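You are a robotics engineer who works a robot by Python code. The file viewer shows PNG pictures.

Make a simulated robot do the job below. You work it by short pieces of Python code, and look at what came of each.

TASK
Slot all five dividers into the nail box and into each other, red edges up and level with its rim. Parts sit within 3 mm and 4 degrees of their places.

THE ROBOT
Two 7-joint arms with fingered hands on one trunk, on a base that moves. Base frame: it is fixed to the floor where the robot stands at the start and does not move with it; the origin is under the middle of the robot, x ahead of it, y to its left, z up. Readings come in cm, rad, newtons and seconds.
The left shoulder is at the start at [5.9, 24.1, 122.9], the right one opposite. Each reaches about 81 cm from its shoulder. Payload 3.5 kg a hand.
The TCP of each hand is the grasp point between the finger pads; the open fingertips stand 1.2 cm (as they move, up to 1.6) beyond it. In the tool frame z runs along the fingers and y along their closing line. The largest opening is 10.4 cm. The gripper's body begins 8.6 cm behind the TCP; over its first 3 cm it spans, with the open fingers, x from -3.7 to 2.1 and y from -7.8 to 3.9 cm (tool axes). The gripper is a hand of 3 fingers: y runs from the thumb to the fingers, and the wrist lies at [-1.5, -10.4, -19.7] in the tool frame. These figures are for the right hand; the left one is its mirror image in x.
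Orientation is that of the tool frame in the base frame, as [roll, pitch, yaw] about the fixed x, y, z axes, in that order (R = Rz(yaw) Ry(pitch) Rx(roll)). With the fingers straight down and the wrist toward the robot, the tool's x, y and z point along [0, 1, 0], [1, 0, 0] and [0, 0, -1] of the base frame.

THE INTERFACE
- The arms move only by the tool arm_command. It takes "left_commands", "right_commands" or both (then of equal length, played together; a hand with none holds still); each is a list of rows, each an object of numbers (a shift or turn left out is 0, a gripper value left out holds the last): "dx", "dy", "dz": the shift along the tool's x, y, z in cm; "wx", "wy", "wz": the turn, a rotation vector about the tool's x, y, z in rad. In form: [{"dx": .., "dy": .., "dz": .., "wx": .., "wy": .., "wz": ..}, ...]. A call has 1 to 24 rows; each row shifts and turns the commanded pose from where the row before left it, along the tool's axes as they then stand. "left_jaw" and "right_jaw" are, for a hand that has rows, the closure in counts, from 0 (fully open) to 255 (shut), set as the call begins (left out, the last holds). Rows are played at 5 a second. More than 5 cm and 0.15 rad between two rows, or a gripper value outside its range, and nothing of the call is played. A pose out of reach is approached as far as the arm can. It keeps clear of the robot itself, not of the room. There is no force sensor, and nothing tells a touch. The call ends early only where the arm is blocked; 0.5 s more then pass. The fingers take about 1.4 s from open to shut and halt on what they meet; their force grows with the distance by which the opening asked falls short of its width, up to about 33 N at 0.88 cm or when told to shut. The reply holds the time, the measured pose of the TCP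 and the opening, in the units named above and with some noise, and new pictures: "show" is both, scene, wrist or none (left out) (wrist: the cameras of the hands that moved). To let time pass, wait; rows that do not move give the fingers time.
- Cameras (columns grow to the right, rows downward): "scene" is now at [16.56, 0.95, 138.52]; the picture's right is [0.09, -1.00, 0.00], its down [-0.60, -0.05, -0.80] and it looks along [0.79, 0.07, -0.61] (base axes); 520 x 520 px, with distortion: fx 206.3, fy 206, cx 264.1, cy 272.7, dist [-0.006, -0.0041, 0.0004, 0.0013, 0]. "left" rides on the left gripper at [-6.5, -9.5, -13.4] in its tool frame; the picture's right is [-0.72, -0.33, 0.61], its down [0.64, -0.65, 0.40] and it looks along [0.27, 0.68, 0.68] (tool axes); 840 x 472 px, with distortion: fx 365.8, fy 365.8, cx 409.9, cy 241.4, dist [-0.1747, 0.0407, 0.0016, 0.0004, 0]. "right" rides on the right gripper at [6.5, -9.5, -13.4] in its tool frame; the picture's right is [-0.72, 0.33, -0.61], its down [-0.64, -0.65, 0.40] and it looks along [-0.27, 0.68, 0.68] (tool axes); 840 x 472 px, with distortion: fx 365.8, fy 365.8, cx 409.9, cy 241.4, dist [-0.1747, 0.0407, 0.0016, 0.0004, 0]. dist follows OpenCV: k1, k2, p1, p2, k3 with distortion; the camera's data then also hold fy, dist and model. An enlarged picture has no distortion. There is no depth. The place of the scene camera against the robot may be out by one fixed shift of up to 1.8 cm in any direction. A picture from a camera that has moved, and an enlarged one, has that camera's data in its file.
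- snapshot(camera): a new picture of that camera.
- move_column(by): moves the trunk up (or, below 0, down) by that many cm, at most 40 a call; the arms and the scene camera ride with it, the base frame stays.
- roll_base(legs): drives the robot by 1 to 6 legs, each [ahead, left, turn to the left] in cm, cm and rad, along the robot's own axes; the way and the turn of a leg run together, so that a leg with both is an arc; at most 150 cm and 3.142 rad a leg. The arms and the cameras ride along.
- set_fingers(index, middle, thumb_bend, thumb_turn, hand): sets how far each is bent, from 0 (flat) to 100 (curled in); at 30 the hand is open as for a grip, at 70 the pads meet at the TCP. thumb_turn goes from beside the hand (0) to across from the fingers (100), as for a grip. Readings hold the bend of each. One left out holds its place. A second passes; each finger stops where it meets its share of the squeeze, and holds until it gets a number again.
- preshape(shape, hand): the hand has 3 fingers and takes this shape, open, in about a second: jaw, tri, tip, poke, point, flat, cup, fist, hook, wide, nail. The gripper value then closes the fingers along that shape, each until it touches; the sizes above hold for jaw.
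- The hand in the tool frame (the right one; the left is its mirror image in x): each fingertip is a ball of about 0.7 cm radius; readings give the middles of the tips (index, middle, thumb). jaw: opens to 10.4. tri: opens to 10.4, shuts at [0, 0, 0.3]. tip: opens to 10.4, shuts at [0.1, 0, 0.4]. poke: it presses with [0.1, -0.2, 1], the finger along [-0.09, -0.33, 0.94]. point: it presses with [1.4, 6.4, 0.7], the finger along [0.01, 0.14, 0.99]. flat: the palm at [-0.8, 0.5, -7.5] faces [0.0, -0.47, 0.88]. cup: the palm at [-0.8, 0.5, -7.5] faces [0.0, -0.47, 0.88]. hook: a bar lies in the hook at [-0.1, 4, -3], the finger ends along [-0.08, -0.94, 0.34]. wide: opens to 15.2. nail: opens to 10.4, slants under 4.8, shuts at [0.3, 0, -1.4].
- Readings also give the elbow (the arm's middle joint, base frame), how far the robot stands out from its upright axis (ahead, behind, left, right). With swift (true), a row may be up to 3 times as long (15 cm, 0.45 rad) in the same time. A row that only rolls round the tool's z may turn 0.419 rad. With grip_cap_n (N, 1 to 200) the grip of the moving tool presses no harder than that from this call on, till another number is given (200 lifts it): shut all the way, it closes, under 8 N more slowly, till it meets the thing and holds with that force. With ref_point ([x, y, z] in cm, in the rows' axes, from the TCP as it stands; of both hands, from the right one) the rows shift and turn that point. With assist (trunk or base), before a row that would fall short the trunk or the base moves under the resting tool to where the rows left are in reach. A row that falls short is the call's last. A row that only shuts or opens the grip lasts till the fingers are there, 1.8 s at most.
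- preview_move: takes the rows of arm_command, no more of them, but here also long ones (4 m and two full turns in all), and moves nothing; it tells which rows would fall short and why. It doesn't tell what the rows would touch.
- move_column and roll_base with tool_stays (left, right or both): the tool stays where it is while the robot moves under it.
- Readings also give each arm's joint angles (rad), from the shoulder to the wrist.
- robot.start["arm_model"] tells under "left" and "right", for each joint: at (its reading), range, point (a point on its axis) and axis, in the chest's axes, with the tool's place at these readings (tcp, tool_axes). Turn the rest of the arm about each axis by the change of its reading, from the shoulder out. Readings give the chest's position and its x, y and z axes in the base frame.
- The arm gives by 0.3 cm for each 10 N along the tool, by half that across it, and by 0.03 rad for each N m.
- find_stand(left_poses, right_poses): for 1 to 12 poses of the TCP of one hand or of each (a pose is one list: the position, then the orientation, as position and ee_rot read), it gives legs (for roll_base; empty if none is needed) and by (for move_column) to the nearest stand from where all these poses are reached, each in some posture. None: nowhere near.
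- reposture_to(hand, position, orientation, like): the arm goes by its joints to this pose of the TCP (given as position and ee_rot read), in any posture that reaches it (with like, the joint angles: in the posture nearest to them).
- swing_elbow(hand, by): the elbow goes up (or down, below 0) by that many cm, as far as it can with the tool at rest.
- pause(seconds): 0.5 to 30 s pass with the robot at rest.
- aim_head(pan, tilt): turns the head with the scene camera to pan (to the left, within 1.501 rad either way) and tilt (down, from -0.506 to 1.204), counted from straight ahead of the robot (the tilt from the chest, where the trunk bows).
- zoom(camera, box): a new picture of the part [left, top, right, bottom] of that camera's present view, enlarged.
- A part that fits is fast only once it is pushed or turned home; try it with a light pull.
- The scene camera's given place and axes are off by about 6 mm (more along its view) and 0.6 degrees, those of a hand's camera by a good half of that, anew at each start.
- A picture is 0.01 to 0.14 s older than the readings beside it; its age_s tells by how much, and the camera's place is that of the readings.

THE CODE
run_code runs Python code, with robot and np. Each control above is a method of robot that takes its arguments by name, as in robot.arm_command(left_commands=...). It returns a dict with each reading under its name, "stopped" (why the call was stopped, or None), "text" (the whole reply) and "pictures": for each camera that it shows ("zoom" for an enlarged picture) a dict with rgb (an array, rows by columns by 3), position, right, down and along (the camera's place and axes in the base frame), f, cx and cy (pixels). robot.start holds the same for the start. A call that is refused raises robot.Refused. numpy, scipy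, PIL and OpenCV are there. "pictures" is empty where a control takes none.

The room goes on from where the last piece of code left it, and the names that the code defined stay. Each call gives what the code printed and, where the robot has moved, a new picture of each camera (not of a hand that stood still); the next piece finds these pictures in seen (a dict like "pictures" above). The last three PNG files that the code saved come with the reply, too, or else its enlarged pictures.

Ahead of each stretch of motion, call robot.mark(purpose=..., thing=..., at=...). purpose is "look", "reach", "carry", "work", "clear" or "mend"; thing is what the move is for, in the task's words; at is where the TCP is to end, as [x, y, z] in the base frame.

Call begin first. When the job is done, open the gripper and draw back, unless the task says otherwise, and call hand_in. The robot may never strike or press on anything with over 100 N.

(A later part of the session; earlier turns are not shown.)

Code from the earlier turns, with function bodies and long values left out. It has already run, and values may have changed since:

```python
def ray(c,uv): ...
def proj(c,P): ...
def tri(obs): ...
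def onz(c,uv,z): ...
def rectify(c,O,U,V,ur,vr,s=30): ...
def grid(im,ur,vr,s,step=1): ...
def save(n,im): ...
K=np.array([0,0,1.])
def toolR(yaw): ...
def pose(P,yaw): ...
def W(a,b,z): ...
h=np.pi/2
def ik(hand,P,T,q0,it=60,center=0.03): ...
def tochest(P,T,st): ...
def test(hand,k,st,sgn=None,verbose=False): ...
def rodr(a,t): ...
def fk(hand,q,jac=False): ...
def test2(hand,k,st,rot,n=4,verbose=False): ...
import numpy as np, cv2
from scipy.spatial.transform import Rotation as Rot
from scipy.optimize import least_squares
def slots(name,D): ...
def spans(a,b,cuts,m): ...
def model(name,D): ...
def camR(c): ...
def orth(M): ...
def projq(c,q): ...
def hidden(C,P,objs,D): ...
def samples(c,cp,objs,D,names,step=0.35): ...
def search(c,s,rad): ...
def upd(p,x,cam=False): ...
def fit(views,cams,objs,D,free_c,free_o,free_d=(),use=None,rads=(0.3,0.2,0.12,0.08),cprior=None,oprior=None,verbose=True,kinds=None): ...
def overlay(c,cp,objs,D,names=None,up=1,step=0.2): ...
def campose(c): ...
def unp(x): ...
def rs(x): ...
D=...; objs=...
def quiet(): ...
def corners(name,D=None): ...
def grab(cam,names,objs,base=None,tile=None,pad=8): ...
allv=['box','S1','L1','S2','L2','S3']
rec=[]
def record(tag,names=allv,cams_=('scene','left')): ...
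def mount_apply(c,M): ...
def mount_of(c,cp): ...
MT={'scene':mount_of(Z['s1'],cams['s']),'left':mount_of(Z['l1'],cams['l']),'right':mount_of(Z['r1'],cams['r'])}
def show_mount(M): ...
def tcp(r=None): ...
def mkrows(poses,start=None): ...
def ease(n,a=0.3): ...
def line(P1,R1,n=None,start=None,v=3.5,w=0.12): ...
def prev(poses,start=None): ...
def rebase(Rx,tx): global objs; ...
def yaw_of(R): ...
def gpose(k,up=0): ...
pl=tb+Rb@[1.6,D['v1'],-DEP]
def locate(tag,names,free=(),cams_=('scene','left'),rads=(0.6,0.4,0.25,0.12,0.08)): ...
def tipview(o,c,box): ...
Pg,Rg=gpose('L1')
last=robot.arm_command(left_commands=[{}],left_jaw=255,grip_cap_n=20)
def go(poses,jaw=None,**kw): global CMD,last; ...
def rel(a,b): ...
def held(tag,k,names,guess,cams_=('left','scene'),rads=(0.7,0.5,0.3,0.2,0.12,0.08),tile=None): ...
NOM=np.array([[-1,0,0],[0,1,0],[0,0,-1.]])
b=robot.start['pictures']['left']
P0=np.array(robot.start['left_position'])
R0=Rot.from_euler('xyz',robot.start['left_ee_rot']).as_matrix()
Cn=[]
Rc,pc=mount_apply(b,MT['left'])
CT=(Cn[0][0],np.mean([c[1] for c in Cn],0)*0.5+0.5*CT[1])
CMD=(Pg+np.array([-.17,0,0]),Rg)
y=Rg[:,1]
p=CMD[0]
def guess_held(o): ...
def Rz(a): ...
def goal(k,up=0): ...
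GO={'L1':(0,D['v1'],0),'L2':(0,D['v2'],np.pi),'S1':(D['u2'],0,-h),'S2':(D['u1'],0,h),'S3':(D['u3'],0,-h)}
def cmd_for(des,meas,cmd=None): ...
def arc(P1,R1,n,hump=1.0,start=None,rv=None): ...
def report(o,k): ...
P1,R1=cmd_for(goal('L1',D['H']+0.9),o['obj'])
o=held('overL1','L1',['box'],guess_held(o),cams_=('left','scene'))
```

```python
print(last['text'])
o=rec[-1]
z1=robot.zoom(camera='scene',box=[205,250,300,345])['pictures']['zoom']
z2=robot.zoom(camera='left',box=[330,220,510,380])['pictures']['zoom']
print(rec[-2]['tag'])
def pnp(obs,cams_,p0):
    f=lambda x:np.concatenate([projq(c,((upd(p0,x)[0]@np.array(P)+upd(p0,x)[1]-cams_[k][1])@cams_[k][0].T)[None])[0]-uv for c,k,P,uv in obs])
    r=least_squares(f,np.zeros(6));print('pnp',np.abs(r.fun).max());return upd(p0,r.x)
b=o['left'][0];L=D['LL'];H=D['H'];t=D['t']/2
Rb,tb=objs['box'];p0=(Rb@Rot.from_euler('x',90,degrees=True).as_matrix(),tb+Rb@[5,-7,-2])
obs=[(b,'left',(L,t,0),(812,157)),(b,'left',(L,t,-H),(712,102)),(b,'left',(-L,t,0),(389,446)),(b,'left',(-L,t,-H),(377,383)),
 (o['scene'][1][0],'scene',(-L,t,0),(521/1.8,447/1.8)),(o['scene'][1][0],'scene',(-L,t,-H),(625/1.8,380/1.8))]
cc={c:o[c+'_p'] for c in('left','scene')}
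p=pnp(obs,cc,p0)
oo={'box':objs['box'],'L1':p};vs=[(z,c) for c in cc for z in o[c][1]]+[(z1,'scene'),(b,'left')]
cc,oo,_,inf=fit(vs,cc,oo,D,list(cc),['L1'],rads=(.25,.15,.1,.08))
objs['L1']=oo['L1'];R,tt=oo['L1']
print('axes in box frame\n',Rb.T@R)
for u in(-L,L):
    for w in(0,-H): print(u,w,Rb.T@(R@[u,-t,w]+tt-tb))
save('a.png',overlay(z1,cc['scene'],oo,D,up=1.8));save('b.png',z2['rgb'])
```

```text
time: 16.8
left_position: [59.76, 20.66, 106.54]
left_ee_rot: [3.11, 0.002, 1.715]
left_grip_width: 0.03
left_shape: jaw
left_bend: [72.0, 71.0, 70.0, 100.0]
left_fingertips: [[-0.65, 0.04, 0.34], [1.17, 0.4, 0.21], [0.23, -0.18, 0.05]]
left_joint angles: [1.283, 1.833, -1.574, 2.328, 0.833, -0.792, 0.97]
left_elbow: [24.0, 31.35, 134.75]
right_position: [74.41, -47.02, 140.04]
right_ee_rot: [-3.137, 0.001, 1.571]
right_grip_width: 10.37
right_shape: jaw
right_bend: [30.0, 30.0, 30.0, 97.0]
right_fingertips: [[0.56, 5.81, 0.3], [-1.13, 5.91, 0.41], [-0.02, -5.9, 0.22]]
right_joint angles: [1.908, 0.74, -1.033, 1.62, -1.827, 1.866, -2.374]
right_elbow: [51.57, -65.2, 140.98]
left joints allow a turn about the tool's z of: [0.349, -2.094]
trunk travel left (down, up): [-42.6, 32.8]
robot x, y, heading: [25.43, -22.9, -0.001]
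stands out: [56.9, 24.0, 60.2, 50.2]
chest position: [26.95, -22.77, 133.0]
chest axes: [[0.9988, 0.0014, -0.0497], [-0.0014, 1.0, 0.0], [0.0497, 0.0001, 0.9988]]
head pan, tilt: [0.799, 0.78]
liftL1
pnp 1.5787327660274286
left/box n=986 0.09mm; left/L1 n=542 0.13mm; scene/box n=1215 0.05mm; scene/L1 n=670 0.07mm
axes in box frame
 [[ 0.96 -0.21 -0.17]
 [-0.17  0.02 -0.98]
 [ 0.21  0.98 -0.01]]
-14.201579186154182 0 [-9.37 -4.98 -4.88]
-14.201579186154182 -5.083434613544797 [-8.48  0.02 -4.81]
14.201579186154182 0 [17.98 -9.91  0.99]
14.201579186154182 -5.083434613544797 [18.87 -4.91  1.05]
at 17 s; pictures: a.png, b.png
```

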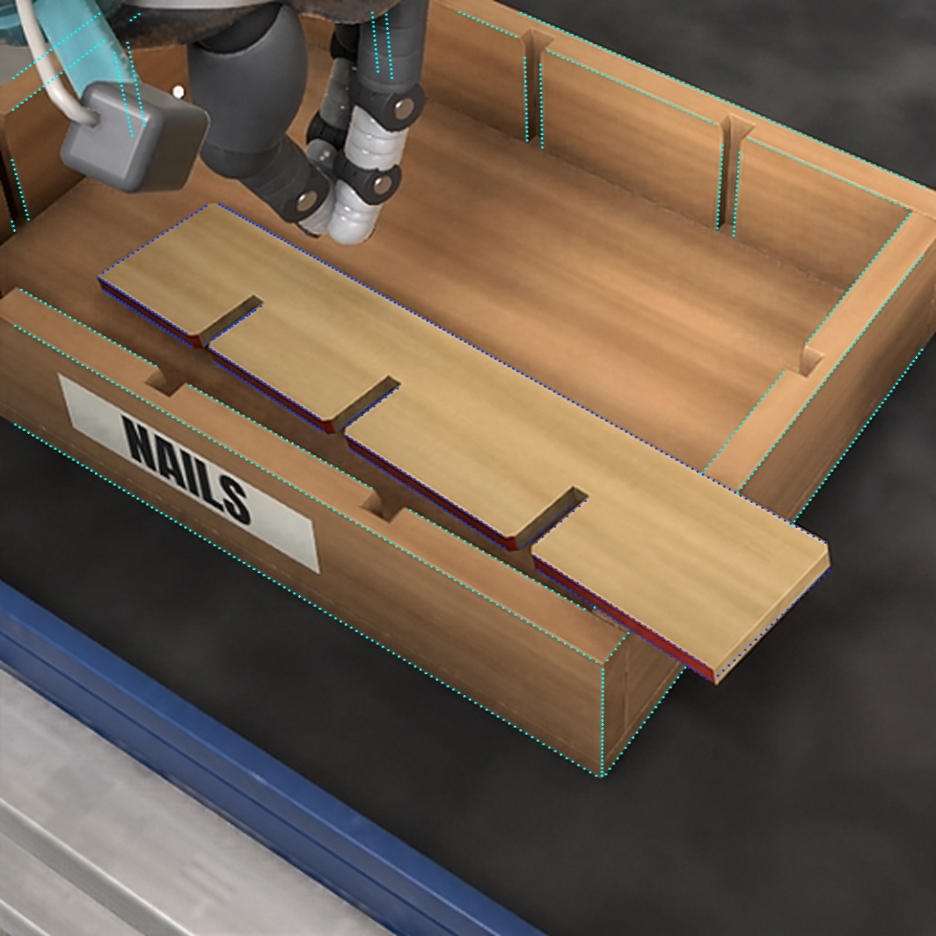

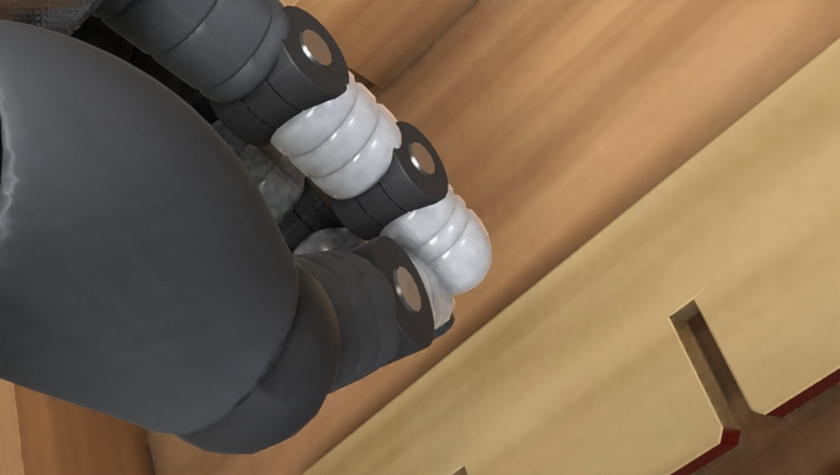

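```python
def virt(o,c,center,half,out=700):
    b,zs=o[c];im=None
    us=np.linspace(center[0]-half,center[0]+half,out);vs=np.linspace(center[1]-half,center[1]+half,out);uu,vv=np.meshgrid(us,vs)
    Kc=np.array([[b['f'],0,b['cx']],[0,b['fy'],b['cy']],[0,0,1]]);xy=cv2.undistortPoints(np.c_[uu.ravel(),vv.ravel()][:,None],Kc,np.array(b['dist']))[:,0]
    im=cv2.remap(b['rgb'],uu.astype('f4'),vv.astype('f4'),cv2.INTER_CUBIC)
    for z in zs:
        x=(xy[:,0]*z['f']+z['cx']).reshape(uu.shape).astype('f4');y=(xy[:,1]*z['f']+z['cy']).reshape(uu.shape).astype('f4')
        m=(x>1)&(x<z['rgb'].shape[1]-2)&(y>1)&(y<z['rgb'].shape[0]-2);im[m]=cv2.remap(z['rgb'],x,y,cv2.INTER_CUBIC)[m]
    return im
tags={o['tag']:o for o in rec}
save('a.png',np.hstack([virt(tags[t],'left',(400,295),85,560) for t in('gripL1','liftL1','overL1')]))
b,zs=grab('scene',['S1','S2','L2','S3'],objs)
cs=cc['scene'];_,o2,_,_=fit([(z,'s') for z in zs],{'s':cs},objs,D,[],['S1','S2','L2','S3'],use=['S1','S2','L2','S3'],rads=(.3,.15,.08),oprior={k:(objs[k],.1,.01) for k in ['S1','S2','L2','S3']})
for k in ['S1','S2','L2','S3']: print(k,rel(o2[k],objs[k]))
save('b.png',overlay(zs[0],cs,objs,D,up=1.6))
```

```text
s/S1 n=179 0.04mm; s/S2 n=184 0.04mm; s/L2 n=262 0.02mm; s/S3 n=146 0.15mm
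S1 (array([-0.04, -0.18, -0.08]), array([-0.06, -0.07, -0.05]))
S2 (array([-0.01, -0.13, -0.08]), array([-0.14,  0.09,  0.02]))
L2 (array([-0.01, -0.16, -0.04]), array([-0.18,  0.09,  0.05]))
S3 (array([-0.02, -0.08, -0.05]), array([ 0.12,  0.  , -0.03]))
at 17 s; pictures: a.png, b.png
```

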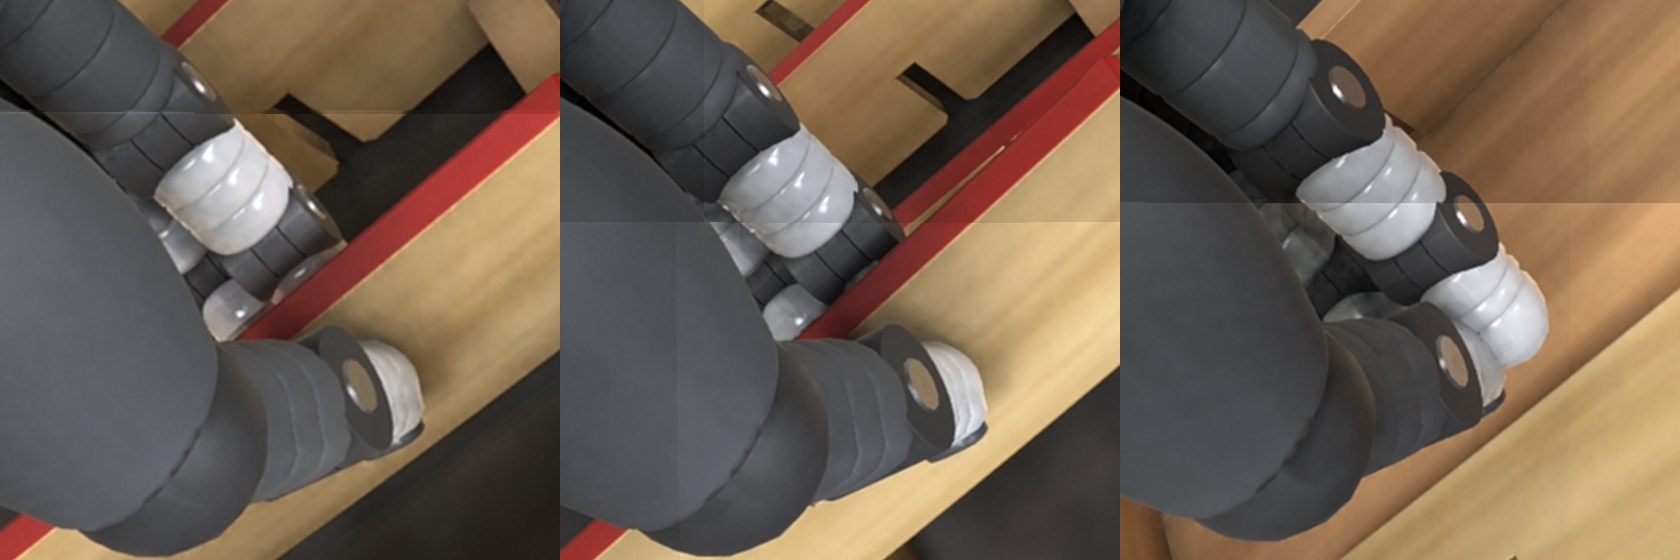

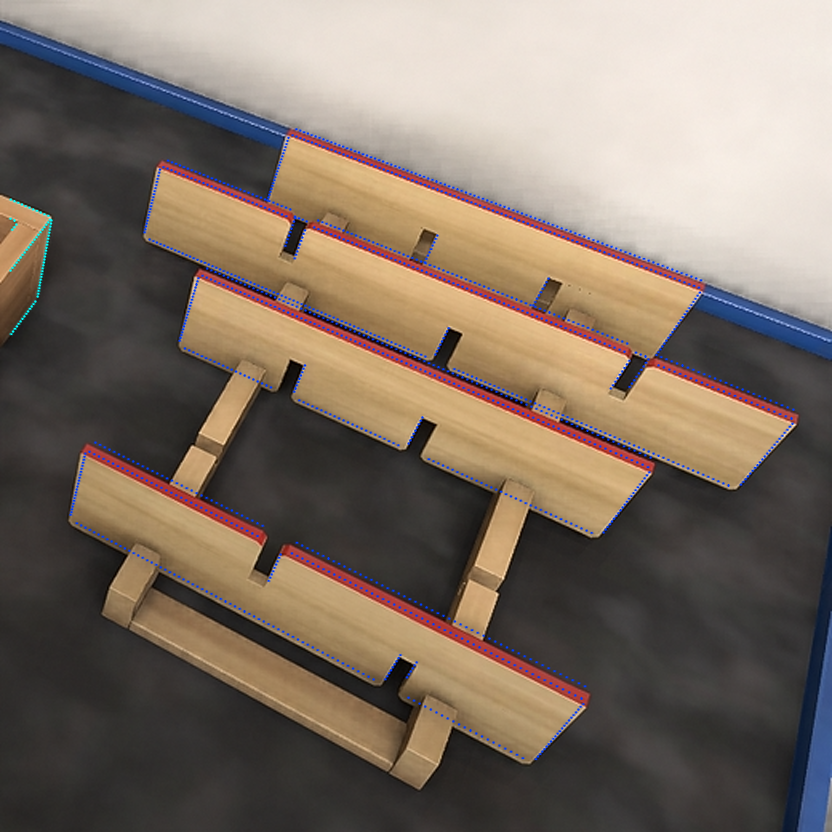

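```python
_,o2,_,_=fit([(z,'s') for z in zs],{'s':cs},objs,D,[],['S1','S2','L2','S3'],use=['S1','S2','L2','S3'],rads=(.3,.15,.08),oprior={k:(objs[k],.15,.04) for k in ['S1','S2','L2','S3']})
Rb,tb=objs['box']
for k in ['S1','S2','L2','S3']: print(k,rel(o2[k],objs[k]),'in box frame',rel(o2[k],objs['box']))
for k in ['S1','S2','L2','S3']: objs[k]=o2[k]
Rp,tp=objs['L1'];H=D['H']
def wgrip(p,u=12.5,up=0):
    R,t=p;y=-R[:,2];z=-R[:,1];return t+R@[u,0.2+up,-H/2],np.c_[np.cross(y,z),y,z]
FLAT=Rb@Rot.from_euler('x',90,degrees=True).as_matrix()
VC=-1.4;bridge=(FLAT,tb+Rb@[18.5,VC-H/2,D['t']/2])
def hpinch(p,u=0.6,dep=2.0,back=0):
    R,t=p;y=-R[:,1];z=-R[:,2];return t+R@[u,0,-dep+back],np.c_[np.cross(y,z),y,z]
def chest_ik(P,R,q,r=None,it=40):
    r=r or last;C=np.array(r['chest position']);Rc=np.array(r['chest axes']).T
    q,e,m,pts=ik('left',Rc.T@(P-C),Rc.T@R,q,it=it);return q,e,m,pts@Rc.T+C
q=last['left_joint angles']
seq=[('above',wgrip(objs['L1'],up=3)),('grip',wgrip(objs['L1'])),('bridge',wgrip(bridge)),('up',wgrip(bridge,up=8))]
a=seq[-1][1];b=hpinch(bridge,back=5)
rv=Rot.from_matrix(b[1]@a[1].T).as_rotvec();print('turn',np.degrees(rv))
for sg in (1,-1):
    rr=rv if sg==1 else rv*(1-2*np.pi/np.linalg.norm(rv));q=last['left_joint angles'];print(sg,np.degrees(rr))
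    s2=seq+[('turn',(a[0]+(b[0]+6*K-a[0])*s,Rot.from_rotvec(rr*s).as_matrix()@a[1])) for s in(.25,.5,.75,1)]+[('pre',b),('pinch',hpinch(bridge))]
    e_=hpinch(goal('L1',6));e0=hpinch(bridge);rv2=Rot.from_matrix(e_[1]@e0[1].T).as_rotvec()
    s2+=[('mid',((e_[0]+e0[0])/2+3*K,Rot.from_rotvec(rv2/2).as_matrix()@e0[1])),('over',e_),('in',hpinch(goal('L1')))]
    for n,(P,R) in s2:
        q,e,m,pt=chest_ik(P,R,q);print(' ',n,q,round(e,2),round(m,2),'elbow',pt[3],'wrist',pt[5])
```

```text
s/S1 n=179 0.04mm; s/S2 n=184 0.04mm; s/L2 n=262 0.03mm; s/S3 n=146 0.12mm
S1 (array([-0.05, -0.2 , -0.05]), array([-0.03, -0.22, -0.16])) in box frame (array([31.97, -0.8 , -0.25]), array([ 0.25, -0.4 , -0.32]))
S2 (array([ 0.  , -0.16, -0.06]), array([-0.13,  0.31,  0.24])) in box frame (array([32.05, 11.23, -0.25]), array([0.46, 0.42, 0.38]))
L2 (array([-0.  , -0.19, -0.  ]), array([-0.14,  0.16,  0.13])) in box frame (array([32.04, 17.19, -0.19]), array([0.64, 0.15, 0.12]))
S3 (array([-0.03, -0.1 , -0.04]), array([ 0.39, -0.11, -0.19])) in box frame (array([32.02, 23.26, -0.23]), array([0.96, 0.16, 0.17]))
turn [ 124.54   27.13 -127.1 ]
1 [ 124.54   27.13 -127.1 ]
  above [ 0.77  1.58 -1.08  2.5   0.7  -0.9   1.33] 0.0 0.01 elbow [ 31.43  31.47 132.03] wrist [ 49.22  10.93 125.27]
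  grip [ 0.47  1.5  -0.88  2.47  0.57 -0.9   1.36] 0.0 0.04 elbow [ 32.25  31.24 129.82] wrist [ 49.28  10.32 122.33]
  bridge [ 1.31  0.71 -1.61  2.16  0.6  -1.58  1.69] 0.0 0.36 elbow [ 52.38  18.89 125.31] wrist [ 58.24  -8.34 122.54]
  up [ 1.68  0.72 -1.72  2.22  0.9  -1.57  1.75] 0.0 0.29 elbow [ 53.45  19.04 133.82] wrist [ 58.23  -8.35 130.54]
  turn [ 1.81  0.6  -1.9   2.24  0.93 -1.61  1.16] 0.0 0.28 elbow [ 55.05  16.08 136.9 ] wrist [ 56.74 -10.83 129.38]
  turn [ 1.83  0.5  -2.07  2.35  0.83 -1.7   0.62] 0.0 0.17 elbow [ 56.3   13.45 137.4 ] wrist [ 52.5  -11.76 125.85]
  turn [ 1.74  0.51 -2.23  2.51  0.55 -1.84  0.02] 0.0 0.0 elbow [ 56.4   13.96 134.41] wrist [ 46.82  -9.08 121.7 ]
  turn [-0.04  0.74 -0.69  2.51 -0.37 -1.66 -2.06] 6.17 0.0 elbow [ 29.01  20.31 109.32] wrist [ 44.02  -2.55 115.32]
  pre [-0.02  0.83 -0.86  2.49 -0.45 -1.5  -1.84] 0.0 0.02 elbow [ 29.11  22.   110.79] wrist [ 41.88  -2.81 113.03]
  pinch [ 0.26  0.9  -0.98  2.38 -0.27 -1.48 -1.74] 0.0 0.13 elbow [ 34.65  23.49 113.1 ] wrist [ 46.77  -1.75 113.04]
  mid [ 1.17  1.36 -1.24  2.29  1.3  -1.49 -2.  ] 0.0 0.22 elbow [ 37.34  30.23 129.87] wrist [ 56.48   9.83 128.82]
  over [ 1.76  1.15 -2.    1.49  1.98 -1.84 -2.62] 0.0 0.16 elbow [ 43.64  27.75 133.83] wrist [ 69.97  22.22 126.1 ]
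  in [ 1.48  1.12 -1.81  1.41  1.87 -1.77 -2.65] 0.0 0.23 elbow [ 44.3   27.23 130.06] wrist [ 69.98  22.23 120.1 ]
-1 [-124.54  -27.13  127.1 ]
  above [ 0.77  1.58 -1.08  2.5   0.7  -0.9   1.33] 0.0 0.01 elbow [ 31.43  31.47 132.03] wrist [ 49.22  10.93 125.27]
  grip [ 0.47  1.5  -0.88  2.47  0.57 -0.9   1.36] 0.0 0.04 elbow [ 32.25  31.24 129.82] wrist [ 49.28  10.32 122.33]
  bridge [ 1.31  0.71 -1.61  2.16  0.6  -1.58  1.69] 0.0 0.36 elbow [ 52.38  18.89 125.31] wrist [ 58.24  -8.34 122.54]
  up [ 1.68  0.72 -1.72  2.22  0.9  -1.57  1.75] 0.0 0.29 elbow [ 53.45  19.04 133.82] wrist [ 58.23  -8.35 130.54]
  turn [ 1.03  0.96 -1.14  2.45  0.61 -1.65  2.25] 0.0 0.06 elbow [ 45.76  24.44 122.98] wrist [ 53.3   -2.08 127.87]
  turn [-0.03  0.05 -0.05  2.51 -0.02 -1.73  1.79] 4.18 0.0 elbow [ 29.23   2.54 102.63] wrist [ 49.58   0.6  121.76]
  turn [-0.35 -0.18 -0.03  2.51 -0.15 -1.37  2.36] 7.75 0.0 elbow [ 19.97  -4.08 104.45] wrist [ 45.22  -0.98 116.15]
  turn [-0.5  -0.4  -0.1   2.51 -0.33 -1.14  3.  ] 7.68 0.0 elbow [ 16.92 -10.78 107.83] wrist [ 43.17  -4.32 115.09]
  pre [-0.56 -0.4  -0.01  2.49 -0.23 -0.91  3.  ] 0.14 0.0 elbow [ 15.36 -10.55 108.52] wrist [ 41.87  -2.74 113.02]
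  pinch [-0.34 -0.4   0.07  2.38 -0.22 -1.    2.97] 0.07 0.0 elbow [ 21.07 -10.32 106.03] wrist [ 46.77  -1.71 113.03]
  mid [ 0.78 -0.4   0.78  2.31 -1.01 -2.01  2.09] 9.87 0.0 elbow [ 49.52  -8.62 113.01] wrist [ 55.17  12.49 130.51]
  over [ 1.64 -0.22  1.83  1.49 -2.16 -1.66  2.14] 0.0 0.18 elbow [ 58.96  -2.61 132.86] wrist [ 69.97  22.22 126.09]
  in [ 1.5  -0.2   1.83  1.41 -2.03 -1.63  2.18] 0.0 0.2 elbow [ 58.71  -1.99 128.49] wrist [ 69.98  22.23 120.09]
at 17 s; pictures: none, as the robot has not moved
```

```python
a=wgrip(bridge,up=7);b=hpinch(bridge,back=5);rr=Rot.from_matrix(b[1]@a[1].T).as_rotvec()
if rr[2]>0: rr=rr*(1-2*np.pi/np.linalg.norm(rr))
s2=seq[:3]+[('up',a)]+[('turn',(a[0]+(b[0]+3*K-a[0])*s,Rot.from_rotvec(rr*s).as_matrix()@a[1])) for s in(.25,.5,.75,1)]+[('pre',b),('pinch',hpinch(bridge)),('mid',((e_[0]+e0[0])/2+3*K,Rot.from_rotvec(rv2/2).as_matrix()@e0[1])),('over',e_),('in',hpinch(goal('L1')))]
for sh in [(-6,0),(-9,0),(-9,4),(-12,4),(-12,8)]:
    r=dict(last);r['chest position']=np.array(last['chest position'])+[sh[0],sh[1],0];q=last['left_joint angles'];out=[]
    for n,(P,R) in s2:
        q,e,m,pt=chest_ik(P,R,q,r);out.append('%s %.2f%s'%(n,m,'!' if e>.1 else ''))
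        if sh==(-9,0): print('   ',n,q,'elbow',pt[3])
    print(sh,out,'reach',np.linalg.norm(pt[5]-pt[1]))
```

```text
(-6, 0) ['above 0.21', 'grip 0.24', 'bridge 0.50', 'up 0.49', 'turn 0.44', 'turn 0.36', 'turn 0.23', 'turn 0.08', 'pre 0.16', 'pinch 0.30', 'mid 0.45', 'over 0.13', 'in 0.17'] reach 53.083471633768156
    above [ 0.9   1.3  -1.05  2.19  0.87 -0.99  1.09] elbow [ 28.57  29.75 127.16]
    grip [ 0.68  1.23 -0.88  2.16  0.78 -1.    1.07] elbow [ 28.49  28.98 124.11]
    bridge [ 1.19  0.59 -1.35  1.79  0.58 -1.48  1.37] elbow [ 44.26  15.91 122.34]
    up [ 1.5   0.63 -1.52  1.84  0.82 -1.49  1.45] elbow [ 45.8   16.73 129.79]
    turn [ 1.6   0.56 -1.71  1.87  0.82 -1.53  0.84] elbow [ 46.88  15.06 131.89]
    turn [ 1.58  0.55 -1.84  2.    0.67 -1.61  0.26] elbow [ 47.02  14.71 131.12]
    turn [ 1.38  0.67 -1.83  2.18  0.35 -1.7  -0.48] elbow [ 44.36  17.91 126.24]
    turn [ 0.75  0.93 -1.33  2.34 -0.04 -1.56 -1.58] elbow [ 33.45  23.82 117.84]
    pre [ 0.54  0.88 -1.17  2.26 -0.15 -1.48 -1.66] elbow [ 30.83  22.86 114.64]
    pinch [ 0.7   0.87 -1.23  2.12 -0.04 -1.38 -1.65] elbow [ 33.55  22.7  116.37]
    mid [ 1.43  1.14 -1.47  1.93  1.35 -1.45 -2.13] elbow [ 34.84  27.52 130.3 ]
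    over [ 1.66  0.8  -1.97  0.91  2.   -1.92 -2.86] elbow [ 42.8   21.14 132.76]
    in [ 1.45  0.76 -1.78  0.79  1.86 -1.88 -2.91] elbow [ 43.33  19.97 128.36]
(-9, 0) ['above 0.32', 'grip 0.35', 'bridge 0.53', 'up 0.52', 'turn 0.47', 'turn 0.40', 'turn 0.31', 'turn 0.17', 'pre 0.25', 'pinch 0.40', 'mid 0.55', 'over 0.08', 'in 0.10'] reach 55.760873338865984
(-9, 4) ['above 0.29', 'grip 0.32', 'bridge 0.51', 'up 0.51', 'turn 0.47', 'turn 0.39', 'turn 0.30', 'turn 0.21', 'pre 0.28', 'pinch 0.42', 'mid 0.55', 'over 0.13', 'in 0.17'] reach 54.384882672189136
(-12, 4) ['above 0.40', 'grip 0.44', 'bridge 0.54', 'up 0.53', 'turn 0.49', 'turn 0.42', 'turn 0.34', 'turn 0.30', 'pre 0.37', 'pinch 0.53', 'mid 0.56', 'over 0.07', 'in 0.08'] reach 57.15694771260881
(-12, 8) ['above 0.39', 'grip 0.42', 'bridge 0.53', 'up 0.52', 'turn 0.48', 'turn 0.42', 'turn 0.34', 'turn 0.31', 'pre 0.40', 'pinch 0.51', 'mid 0.55', 'over 0.11', 'in 0.15'] reach 56.103301773861695
at 17 s; pictures: none, as the robot has not moved
```

```python
Pa,Ra=wgrip(objs['L1'],up=3)
robot.mark(purpose='mend',thing='fallen long divider',at=[float(x) for x in wgrip(objs['L1'])[0]])
b0=np.array(last['robot x, y, heading'])
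last=robot.roll_base(legs=[[-8,4,0]]);b1=np.array(last['robot x, y, heading']);print(b1,tcp()[0],last['stopped'])
dR=Rz(b1[2]-b0[2]);CMD=(dR@(CMD[0]-np.r_[b0[:2],0])+np.r_[b1[:2],0],dR@CMD[1]);print(CMD[0])
ps=arc(Pa,Ra,10,hump=1.5);prev(ps,CMD)
go(ps,jaw=78,grip_cap_n=6)
o=held('overEnd','L1',['box','L1'],objs['L1'],cams_=('left','scene'),rads=(.4,.3,.2,.12,.08))
print(rel(o['obj'],objs['L1']),'tcp fit - cmd',o['tcp_fit'][0]-CMD[0],np.degrees(Rot.from_matrix(o['tcp_fit'][1]@CMD[1].T).as_rotvec()),last['left_fingertips'])
save('a.png',overlay(o['left'][0],o['left_p'],o['oo'],D,up=1.8))
```

```text
[ 16.97 -18.66  -0.  ] [ 51.67  24.68 106.58] None
[ 51.31  24.76 106.74]
every row is in reach
left fingertips at the last pose, as now bent (base frame): [[60.5, 5.0, 106.2], [60.9, 6.9, 105.9], [60.3, 6.0, 106.3]]
t 20.7 stopped None pos [ 60.55   5.8  106.32] err [ 0.43 -0.   -0.1 ] [ 0.03 -0.22  0.04] grip 7.03 q [1.286, 1.232, -1.501, 2.25, 0.757, -1.011, 1.333] chest [18.83, -18.6, 133.28]
left/box n=220 0.05mm; left/L1 n=206 0.07mm; scene/box n=401 0.07mm; scene/L1 n=249 0.07mm
  left (array([-0.11, -0.13, -0.17]), array([-0.21,  0.07,  0.05]))
  scene (array([-0.13, -1.01, -0.24]), array([0.05, 0.42, 0.29]))
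  in hand [12.65 -2.87  3.29] [90.19 -0.01  0.15] sd [0.02 0.02 0.03 0.1  0.19 0.08] tcp fit [ 60.43   5.67 106.52]
(array([-0.  , -0.01,  0.  ]), array([0.32, 0.05, 0.01])) tcp fit - cmd [ 0.31 -0.13  0.1 ] [ 0.1  -0.14 -0.01] [[-0.59, 4.23, 0.48], [1.09, 4.28, 0.41], [0.01, -4.37, 0.26]]
at 21 s; pictures: scene, right, left, a.png
```

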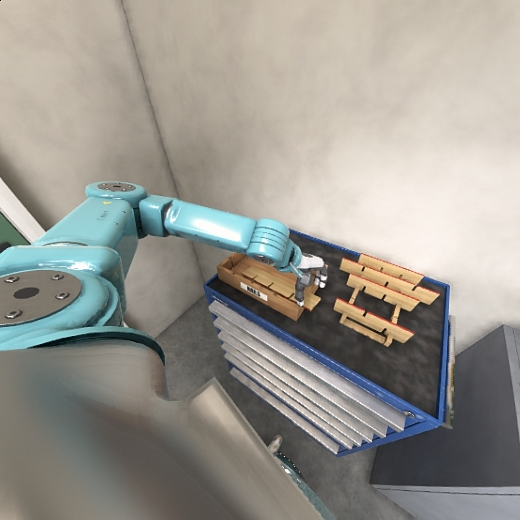

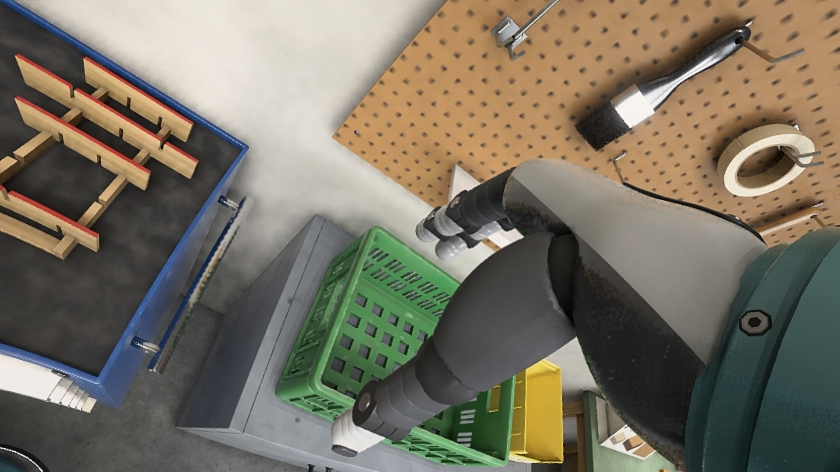

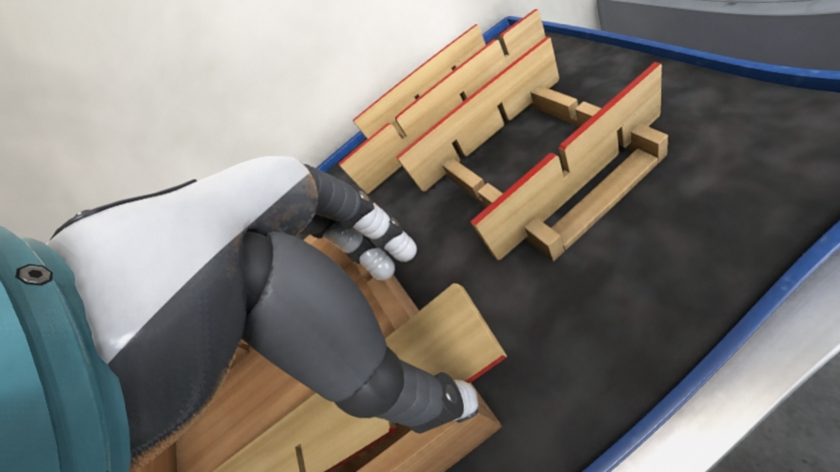

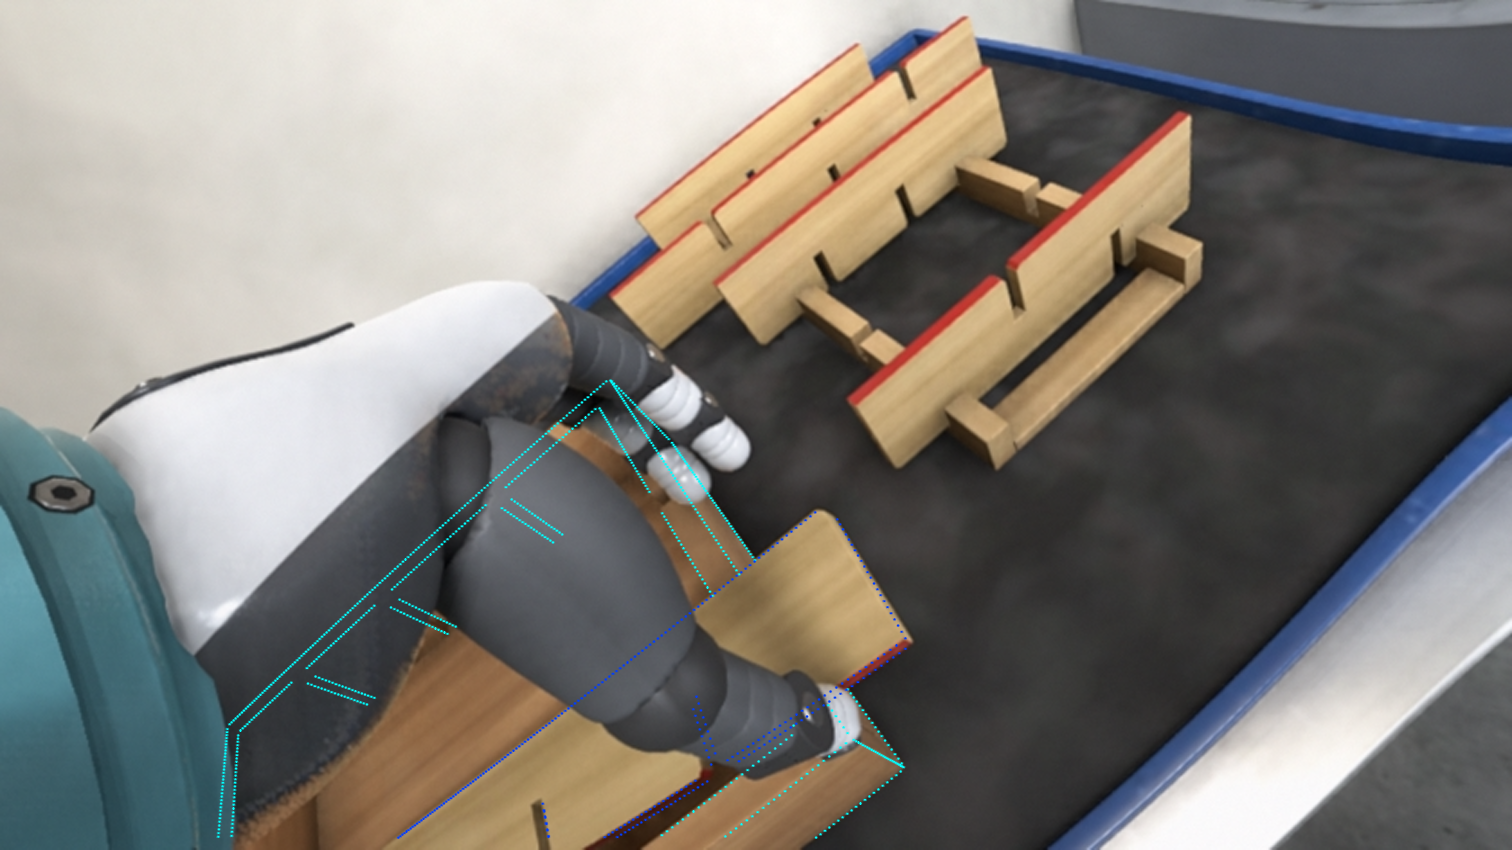

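```python
objs['L1']=o['obj'];CMD=o['tcp_fit']
Pg,Rg=wgrip(objs['L1']);Pg=Pg-0.1*Rg[:,1]*0
go(line(Pg,Rg,n=3,start=CMD))
def shut(cap,jaw=255):
    global last
    last=robot.arm_command(left_commands=[{}],left_jaw=jaw,grip_cap_n=cap);print('t',last['time'],'grip',last['left_grip_width'],last['left_fingertips'],last['left_bend'])
shut(6)
o=held('gripEnd','L1',['box','S1','S2','L1'],objs['L1'],cams_=('left','scene'),rads=(.4,.3,.2,.12,.08))
print(rel(o['obj'],objs['L1']))
z=robot.zoom(camera='left',box=[340,200,560,430])
uv=proj(o['scene'][0],CMD[0])[0].astype(int);z=robot.zoom(camera='scene',box=[int(uv[0]-35),int(uv[1]-35),int(uv[0]+35),int(uv[1]+35)])
save('a.png',z['pictures']['zoom']['rgb']);save('b.png',robot.zoom(camera='left',box=[340,200,560,430])['pictures']['zoom']['rgb'])
```

```text
t 21.8 stopped None pos [ 60.25   5.22 103.15] err [ 0.06  0.03 -0.33] [-0.41 -0.38 -0.16] grip 7.03 q [1.203, 1.21, -1.525, 2.224, 0.637, -0.96, 1.391] chest [18.82, -18.61, 133.28]
t 23.3 grip 4.6 [[-0.57, 2.87, 0.37], [1.12, 3.05, 0.42], [-0.01, -3.19, 0.28]] [53.0, 53.0, 52.0, 100.0]
left/box n=110 0.05mm; left/S2 n=202 0.17mm; left/L1 n=171 0.06mm; left/S1 n=177 0.09mm; scene/box n=448 0.09mm; scene/L1 n=195 0.10mm; scene/S1 n=187 0.07mm; scene/S2 n=186 0.05mm
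  left (array([-0.01, -0.22, -0.29]), array([-0.29,  0.2 ,  0.  ]))
  scene (array([-0.12, -0.98, -0.23]), array([0.01, 0.43, 0.3 ]))
  in hand [12.41 -2.7   0.09] [89.8   0.03 -0.37] sd [0.02 0.02 0.04 0.11 0.21 0.11] tcp fit [ 60.18   5.3  103.45]
(array([-0.03,  0.04,  0.11]), array([ 0.01, -0.4 , -0.05]))
at 23 s; pictures: scene, left, a.png, b.png
```

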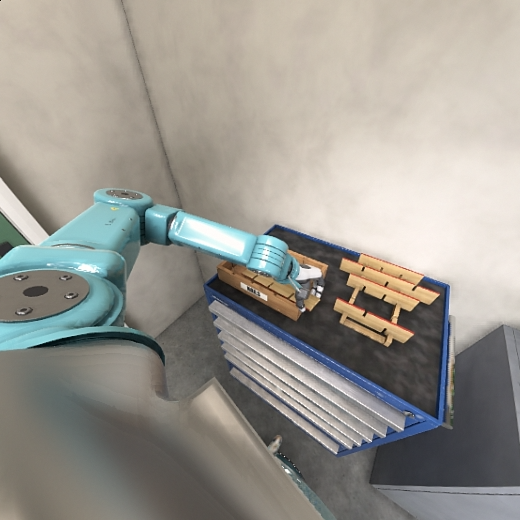

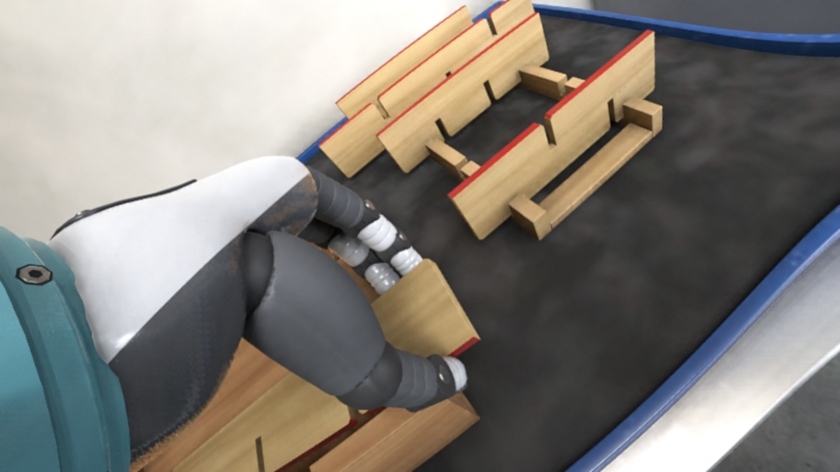

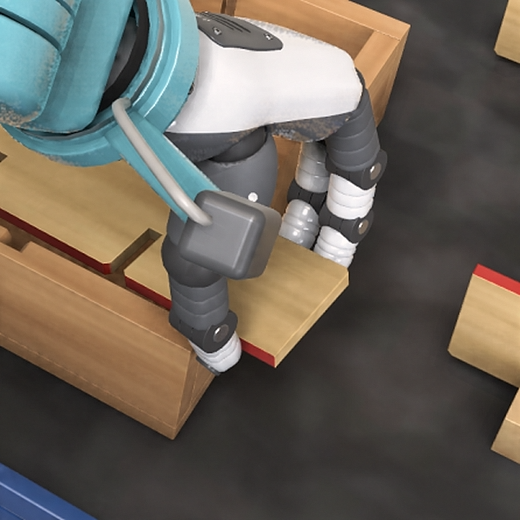

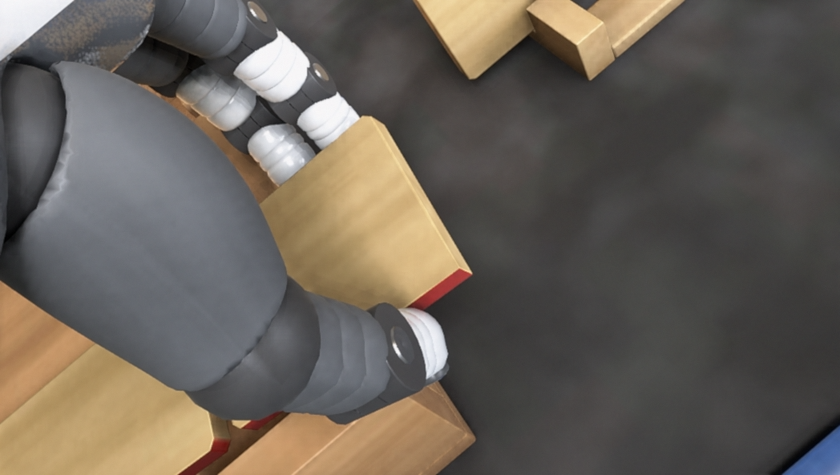

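```python
IH=o['inhand'];CMD=o['tcp_fit'];Rb,tb=objs['box']
def tcp_for(p,ih=None):
    ih=ih or IH;R=p[0]@ih[0].T;return p[1]-R@ih[1],R
def flatpose(uc,vc,yaw,pitch,gap=0.08,edge=13.86):
    R=Rz(yaw)@Rot.from_euler('y',-pitch).as_matrix()@Rot.from_euler('x',h).as_matrix();n=R[:,1]
    s=(edge-uc)/R[0,0];wc=-s*R[2,0]+(D['t']/2+gap)/n[2]
    return Rb@R,tb+Rb@(np.array([uc,vc,wc])+R[:,2]*H/2)
Rl=Rb.T@o['obj'][0];c0=Rb.T@(o['obj'][1]-o['obj'][0][:,2]*H/2-tb);y0=np.arctan2(Rl[1,0],Rl[0,0]);p0=np.arcsin(Rl[2,0])
print(c0,np.degrees([y0,p0]),rel(flatpose(c0[0],c0[1],y0,p0),o['obj']))
ps=[]
for s in ease(16):
    ps.append(tcp_for(flatpose(c0[0]+(18.5-c0[0])*s,c0[1]+(VC-c0[1])*s,y0*(1-s),p0+(np.radians(3.5)-p0)*s,gap=0.15)))
print([ (Rb.T@(p-tb)).round(1) for p,_ in ps[::3]])
robot.mark(purpose='mend',thing='fallen long divider',at=[float(x) for x in ps[-1][0]])
go(ps);print(last['left_fingertips'])
o=held('drawn','L1',['box','S2','L2','L1'],guess_held(o),cams_=('left','scene'),rads=(.7,.5,.3,.2,.12,.08))
print(rel(o['obj'],bridge))
save('a.png',overlay(o['left'][0],o['left_p'],o['oo'],D,up=1.8));save('b.png',virt(o,'scene',(315,285),70,900))
```

```text
[ 4.64 -5.05 -1.6 ] [-10.58  11.87] (array([-0.  ,  0.05, -0.  ]), array([-1.11, -0.  , -0.  ]))
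[array([16.7, -7. ,  1.2]), array([18.7, -6.2,  1.5]), array([22.5, -4.7,  1.9]), array([26.3, -3.1,  1.9]), array([29.7, -1.7,  1.8]), array([30.9, -1.2,  1.6])]
t 27.0 stopped None pos [ 69.    -7.4  103.92] err [ 0.04  0.01 -0.05] [-0.16 -0.27  0.04] grip 0.01 q [1.349, 0.546, -1.543, 1.81, 0.665, -1.422, 1.578] chest [18.96, -18.67, 132.94]
[[-0.62, 0.36, 0.36], [1.08, 0.15, 0.39], [0.03, -0.6, 0.34]]
left/S2 n=125 0.05mm; left/L2 n=159 0.08mm; left/box n=142 0.11mm; left/L1 n=20 0.16mm; scene/box n=398 0.06mm; scene/L1 n=56 0.19mm; scene/S2 n=62 0.05mm; scene/L2 n=71 0.05mm
  left (array([ 0.02, -0.14, -0.21]), array([-0.26,  0.31,  0.1 ]))
  scene (array([-0.11, -0.98, -0.23]), array([0.02, 0.43, 0.3 ]))
  in hand [12.04 -1.7  -0.47] [67.35 -8.63 -3.8 ] sd [0.09 0.05 0.1  0.49 0.59 0.59] tcp fit [ 69.06  -7.52 104.02]
(array([ 0.46,  1.05, -1.04]), array([-21.74,  -8.81,   6.99]))
at 27 s; pictures: scene, left, a.png, b.png
```

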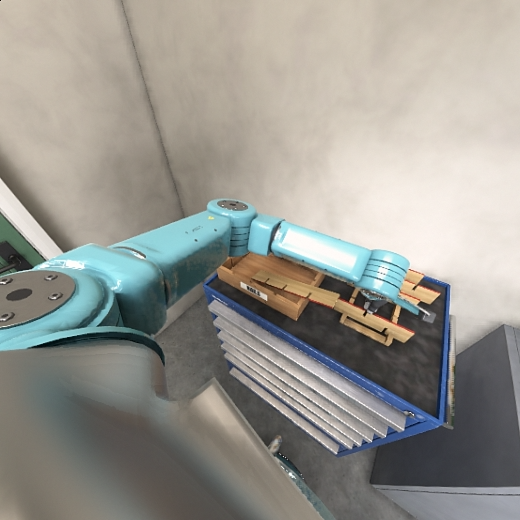

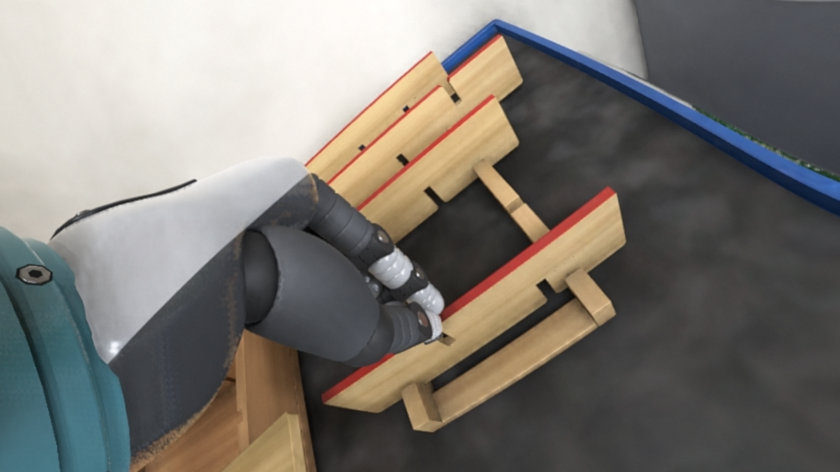

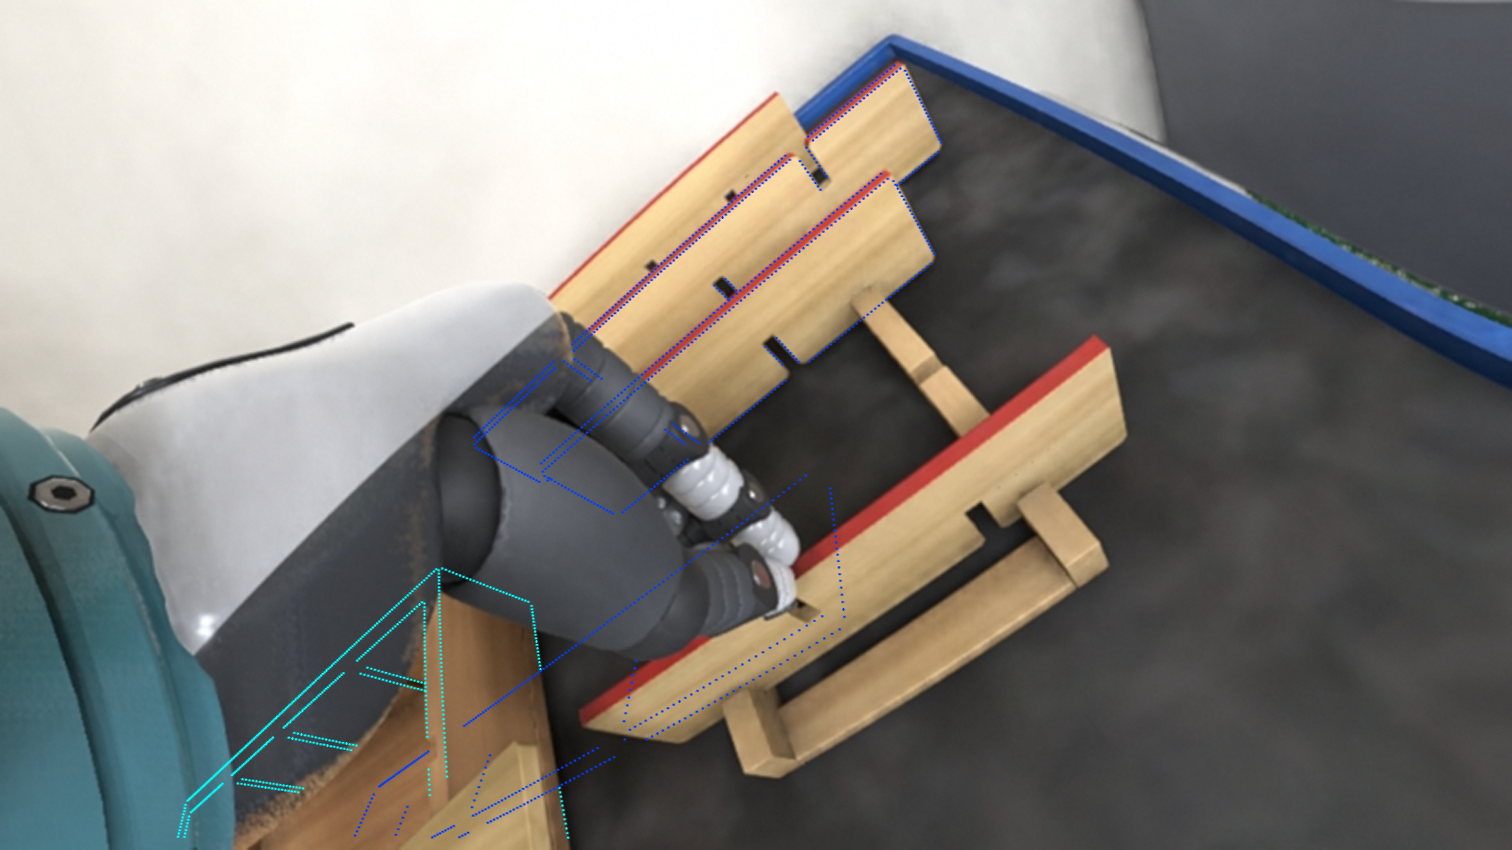

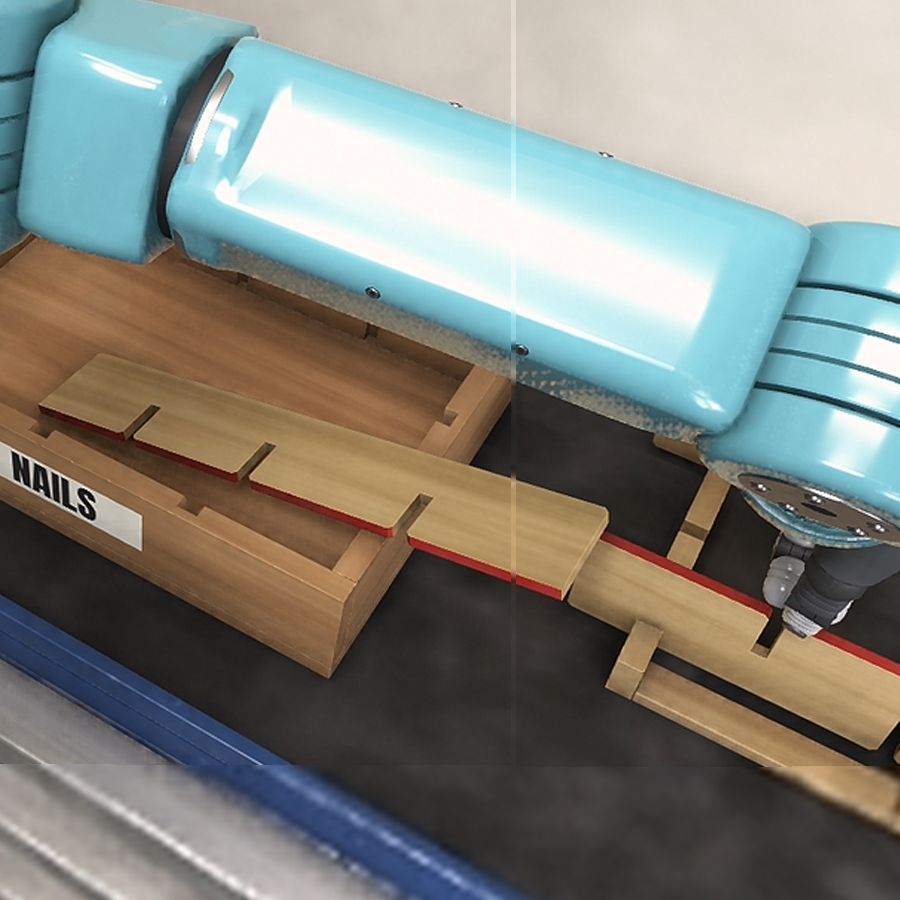

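```python
cc={c:o[c+'_p'] for c in('left','scene')};b=o['scene'][0]
f=lambda x,y:(315-70+x*140/899,285-70+y*140/899)
obs=[(b,'scene',(-L,t,0),f(39,404)),(b,'scene',(-L,t,-H),f(100,352)),(b,'scene',(L,t,0),f(565,590)),(b,'scene',(L,t,-H),f(609,510)),(o['left'][0],'left',(L,t,-H),(287,413))]
p=pnp(obs,cc,flatpose(9,-3,0,.26))
oo={'box':objs['box'],'L1':p,'S1':objs['S1'],'S2':objs['S2']};z1=robot.zoom(camera='scene',box=[245,250,350,325])['pictures']['zoom']
vs=[(z1,'scene'),(o['left'][0],'left')]+[(z,c) for c in cc for z in o[c][1]]
cc,oo,_,inf=fit(vs,cc,oo,D,list(cc),['L1','S1'],rads=(.25,.15,.1,.08),cprior={c:(cc[c],.1,.002) for c in cc})
print('S1 moved',rel(oo['S1'],objs['S1']))
objs['L1']=oo['L1'];objs['S1']=oo['S1'];R,tt=oo['L1']
def flatinfo(p):
    Rl=Rb.T@p[0];c0=Rb.T@(p[1]-p[0][:,2]*H/2-tb);print('centre',c0,'yaw,pitch,roll',np.degrees([np.arctan2(Rl[1,0],Rl[0,0]),np.arcsin(Rl[2,0]),np.arcsin(Rl[2,2])]));return c0,np.arctan2(Rl[1,0],Rl[0,0]),np.arcsin(Rl[2,0])
flatinfo(oo['L1'])
for u in(-L,L):
    for w in(0,-H): print(round(u,1),round(w,1),Rb.T@(R@[u,-t,w]+tt-tb))
save('a.png',overlay(z1,cc['scene'],oo,D,up=2.2))
```

```text
pnp 0.8632547880032462
scene/box n=661 0.05mm; scene/L1 n=527 0.07mm; scene/S1 n=179 0.05mm; scene/S2 n=67 0.07mm; left/box n=269 0.09mm; left/L1 n=120 0.12mm; left/S1 n=311 0.14mm; left/S2 n=248 0.19mm
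S1 moved (array([ 0.02, -0.04,  0.04]), array([0.08, 0.4 , 0.27]))
centre [ 8.99 -3.75 -0.94] yaw,pitch,roll [-4.32 14.95 -0.02]
-14.2 0 [-4.81 -5.26 -4.87]
-14.2 -5.1 [-4.43 -0.19 -4.87]
14.2 0 [22.55 -7.32  2.45]
14.2 -5.1 [22.94 -2.25  2.45]
at 27 s; pictures: a.png
```

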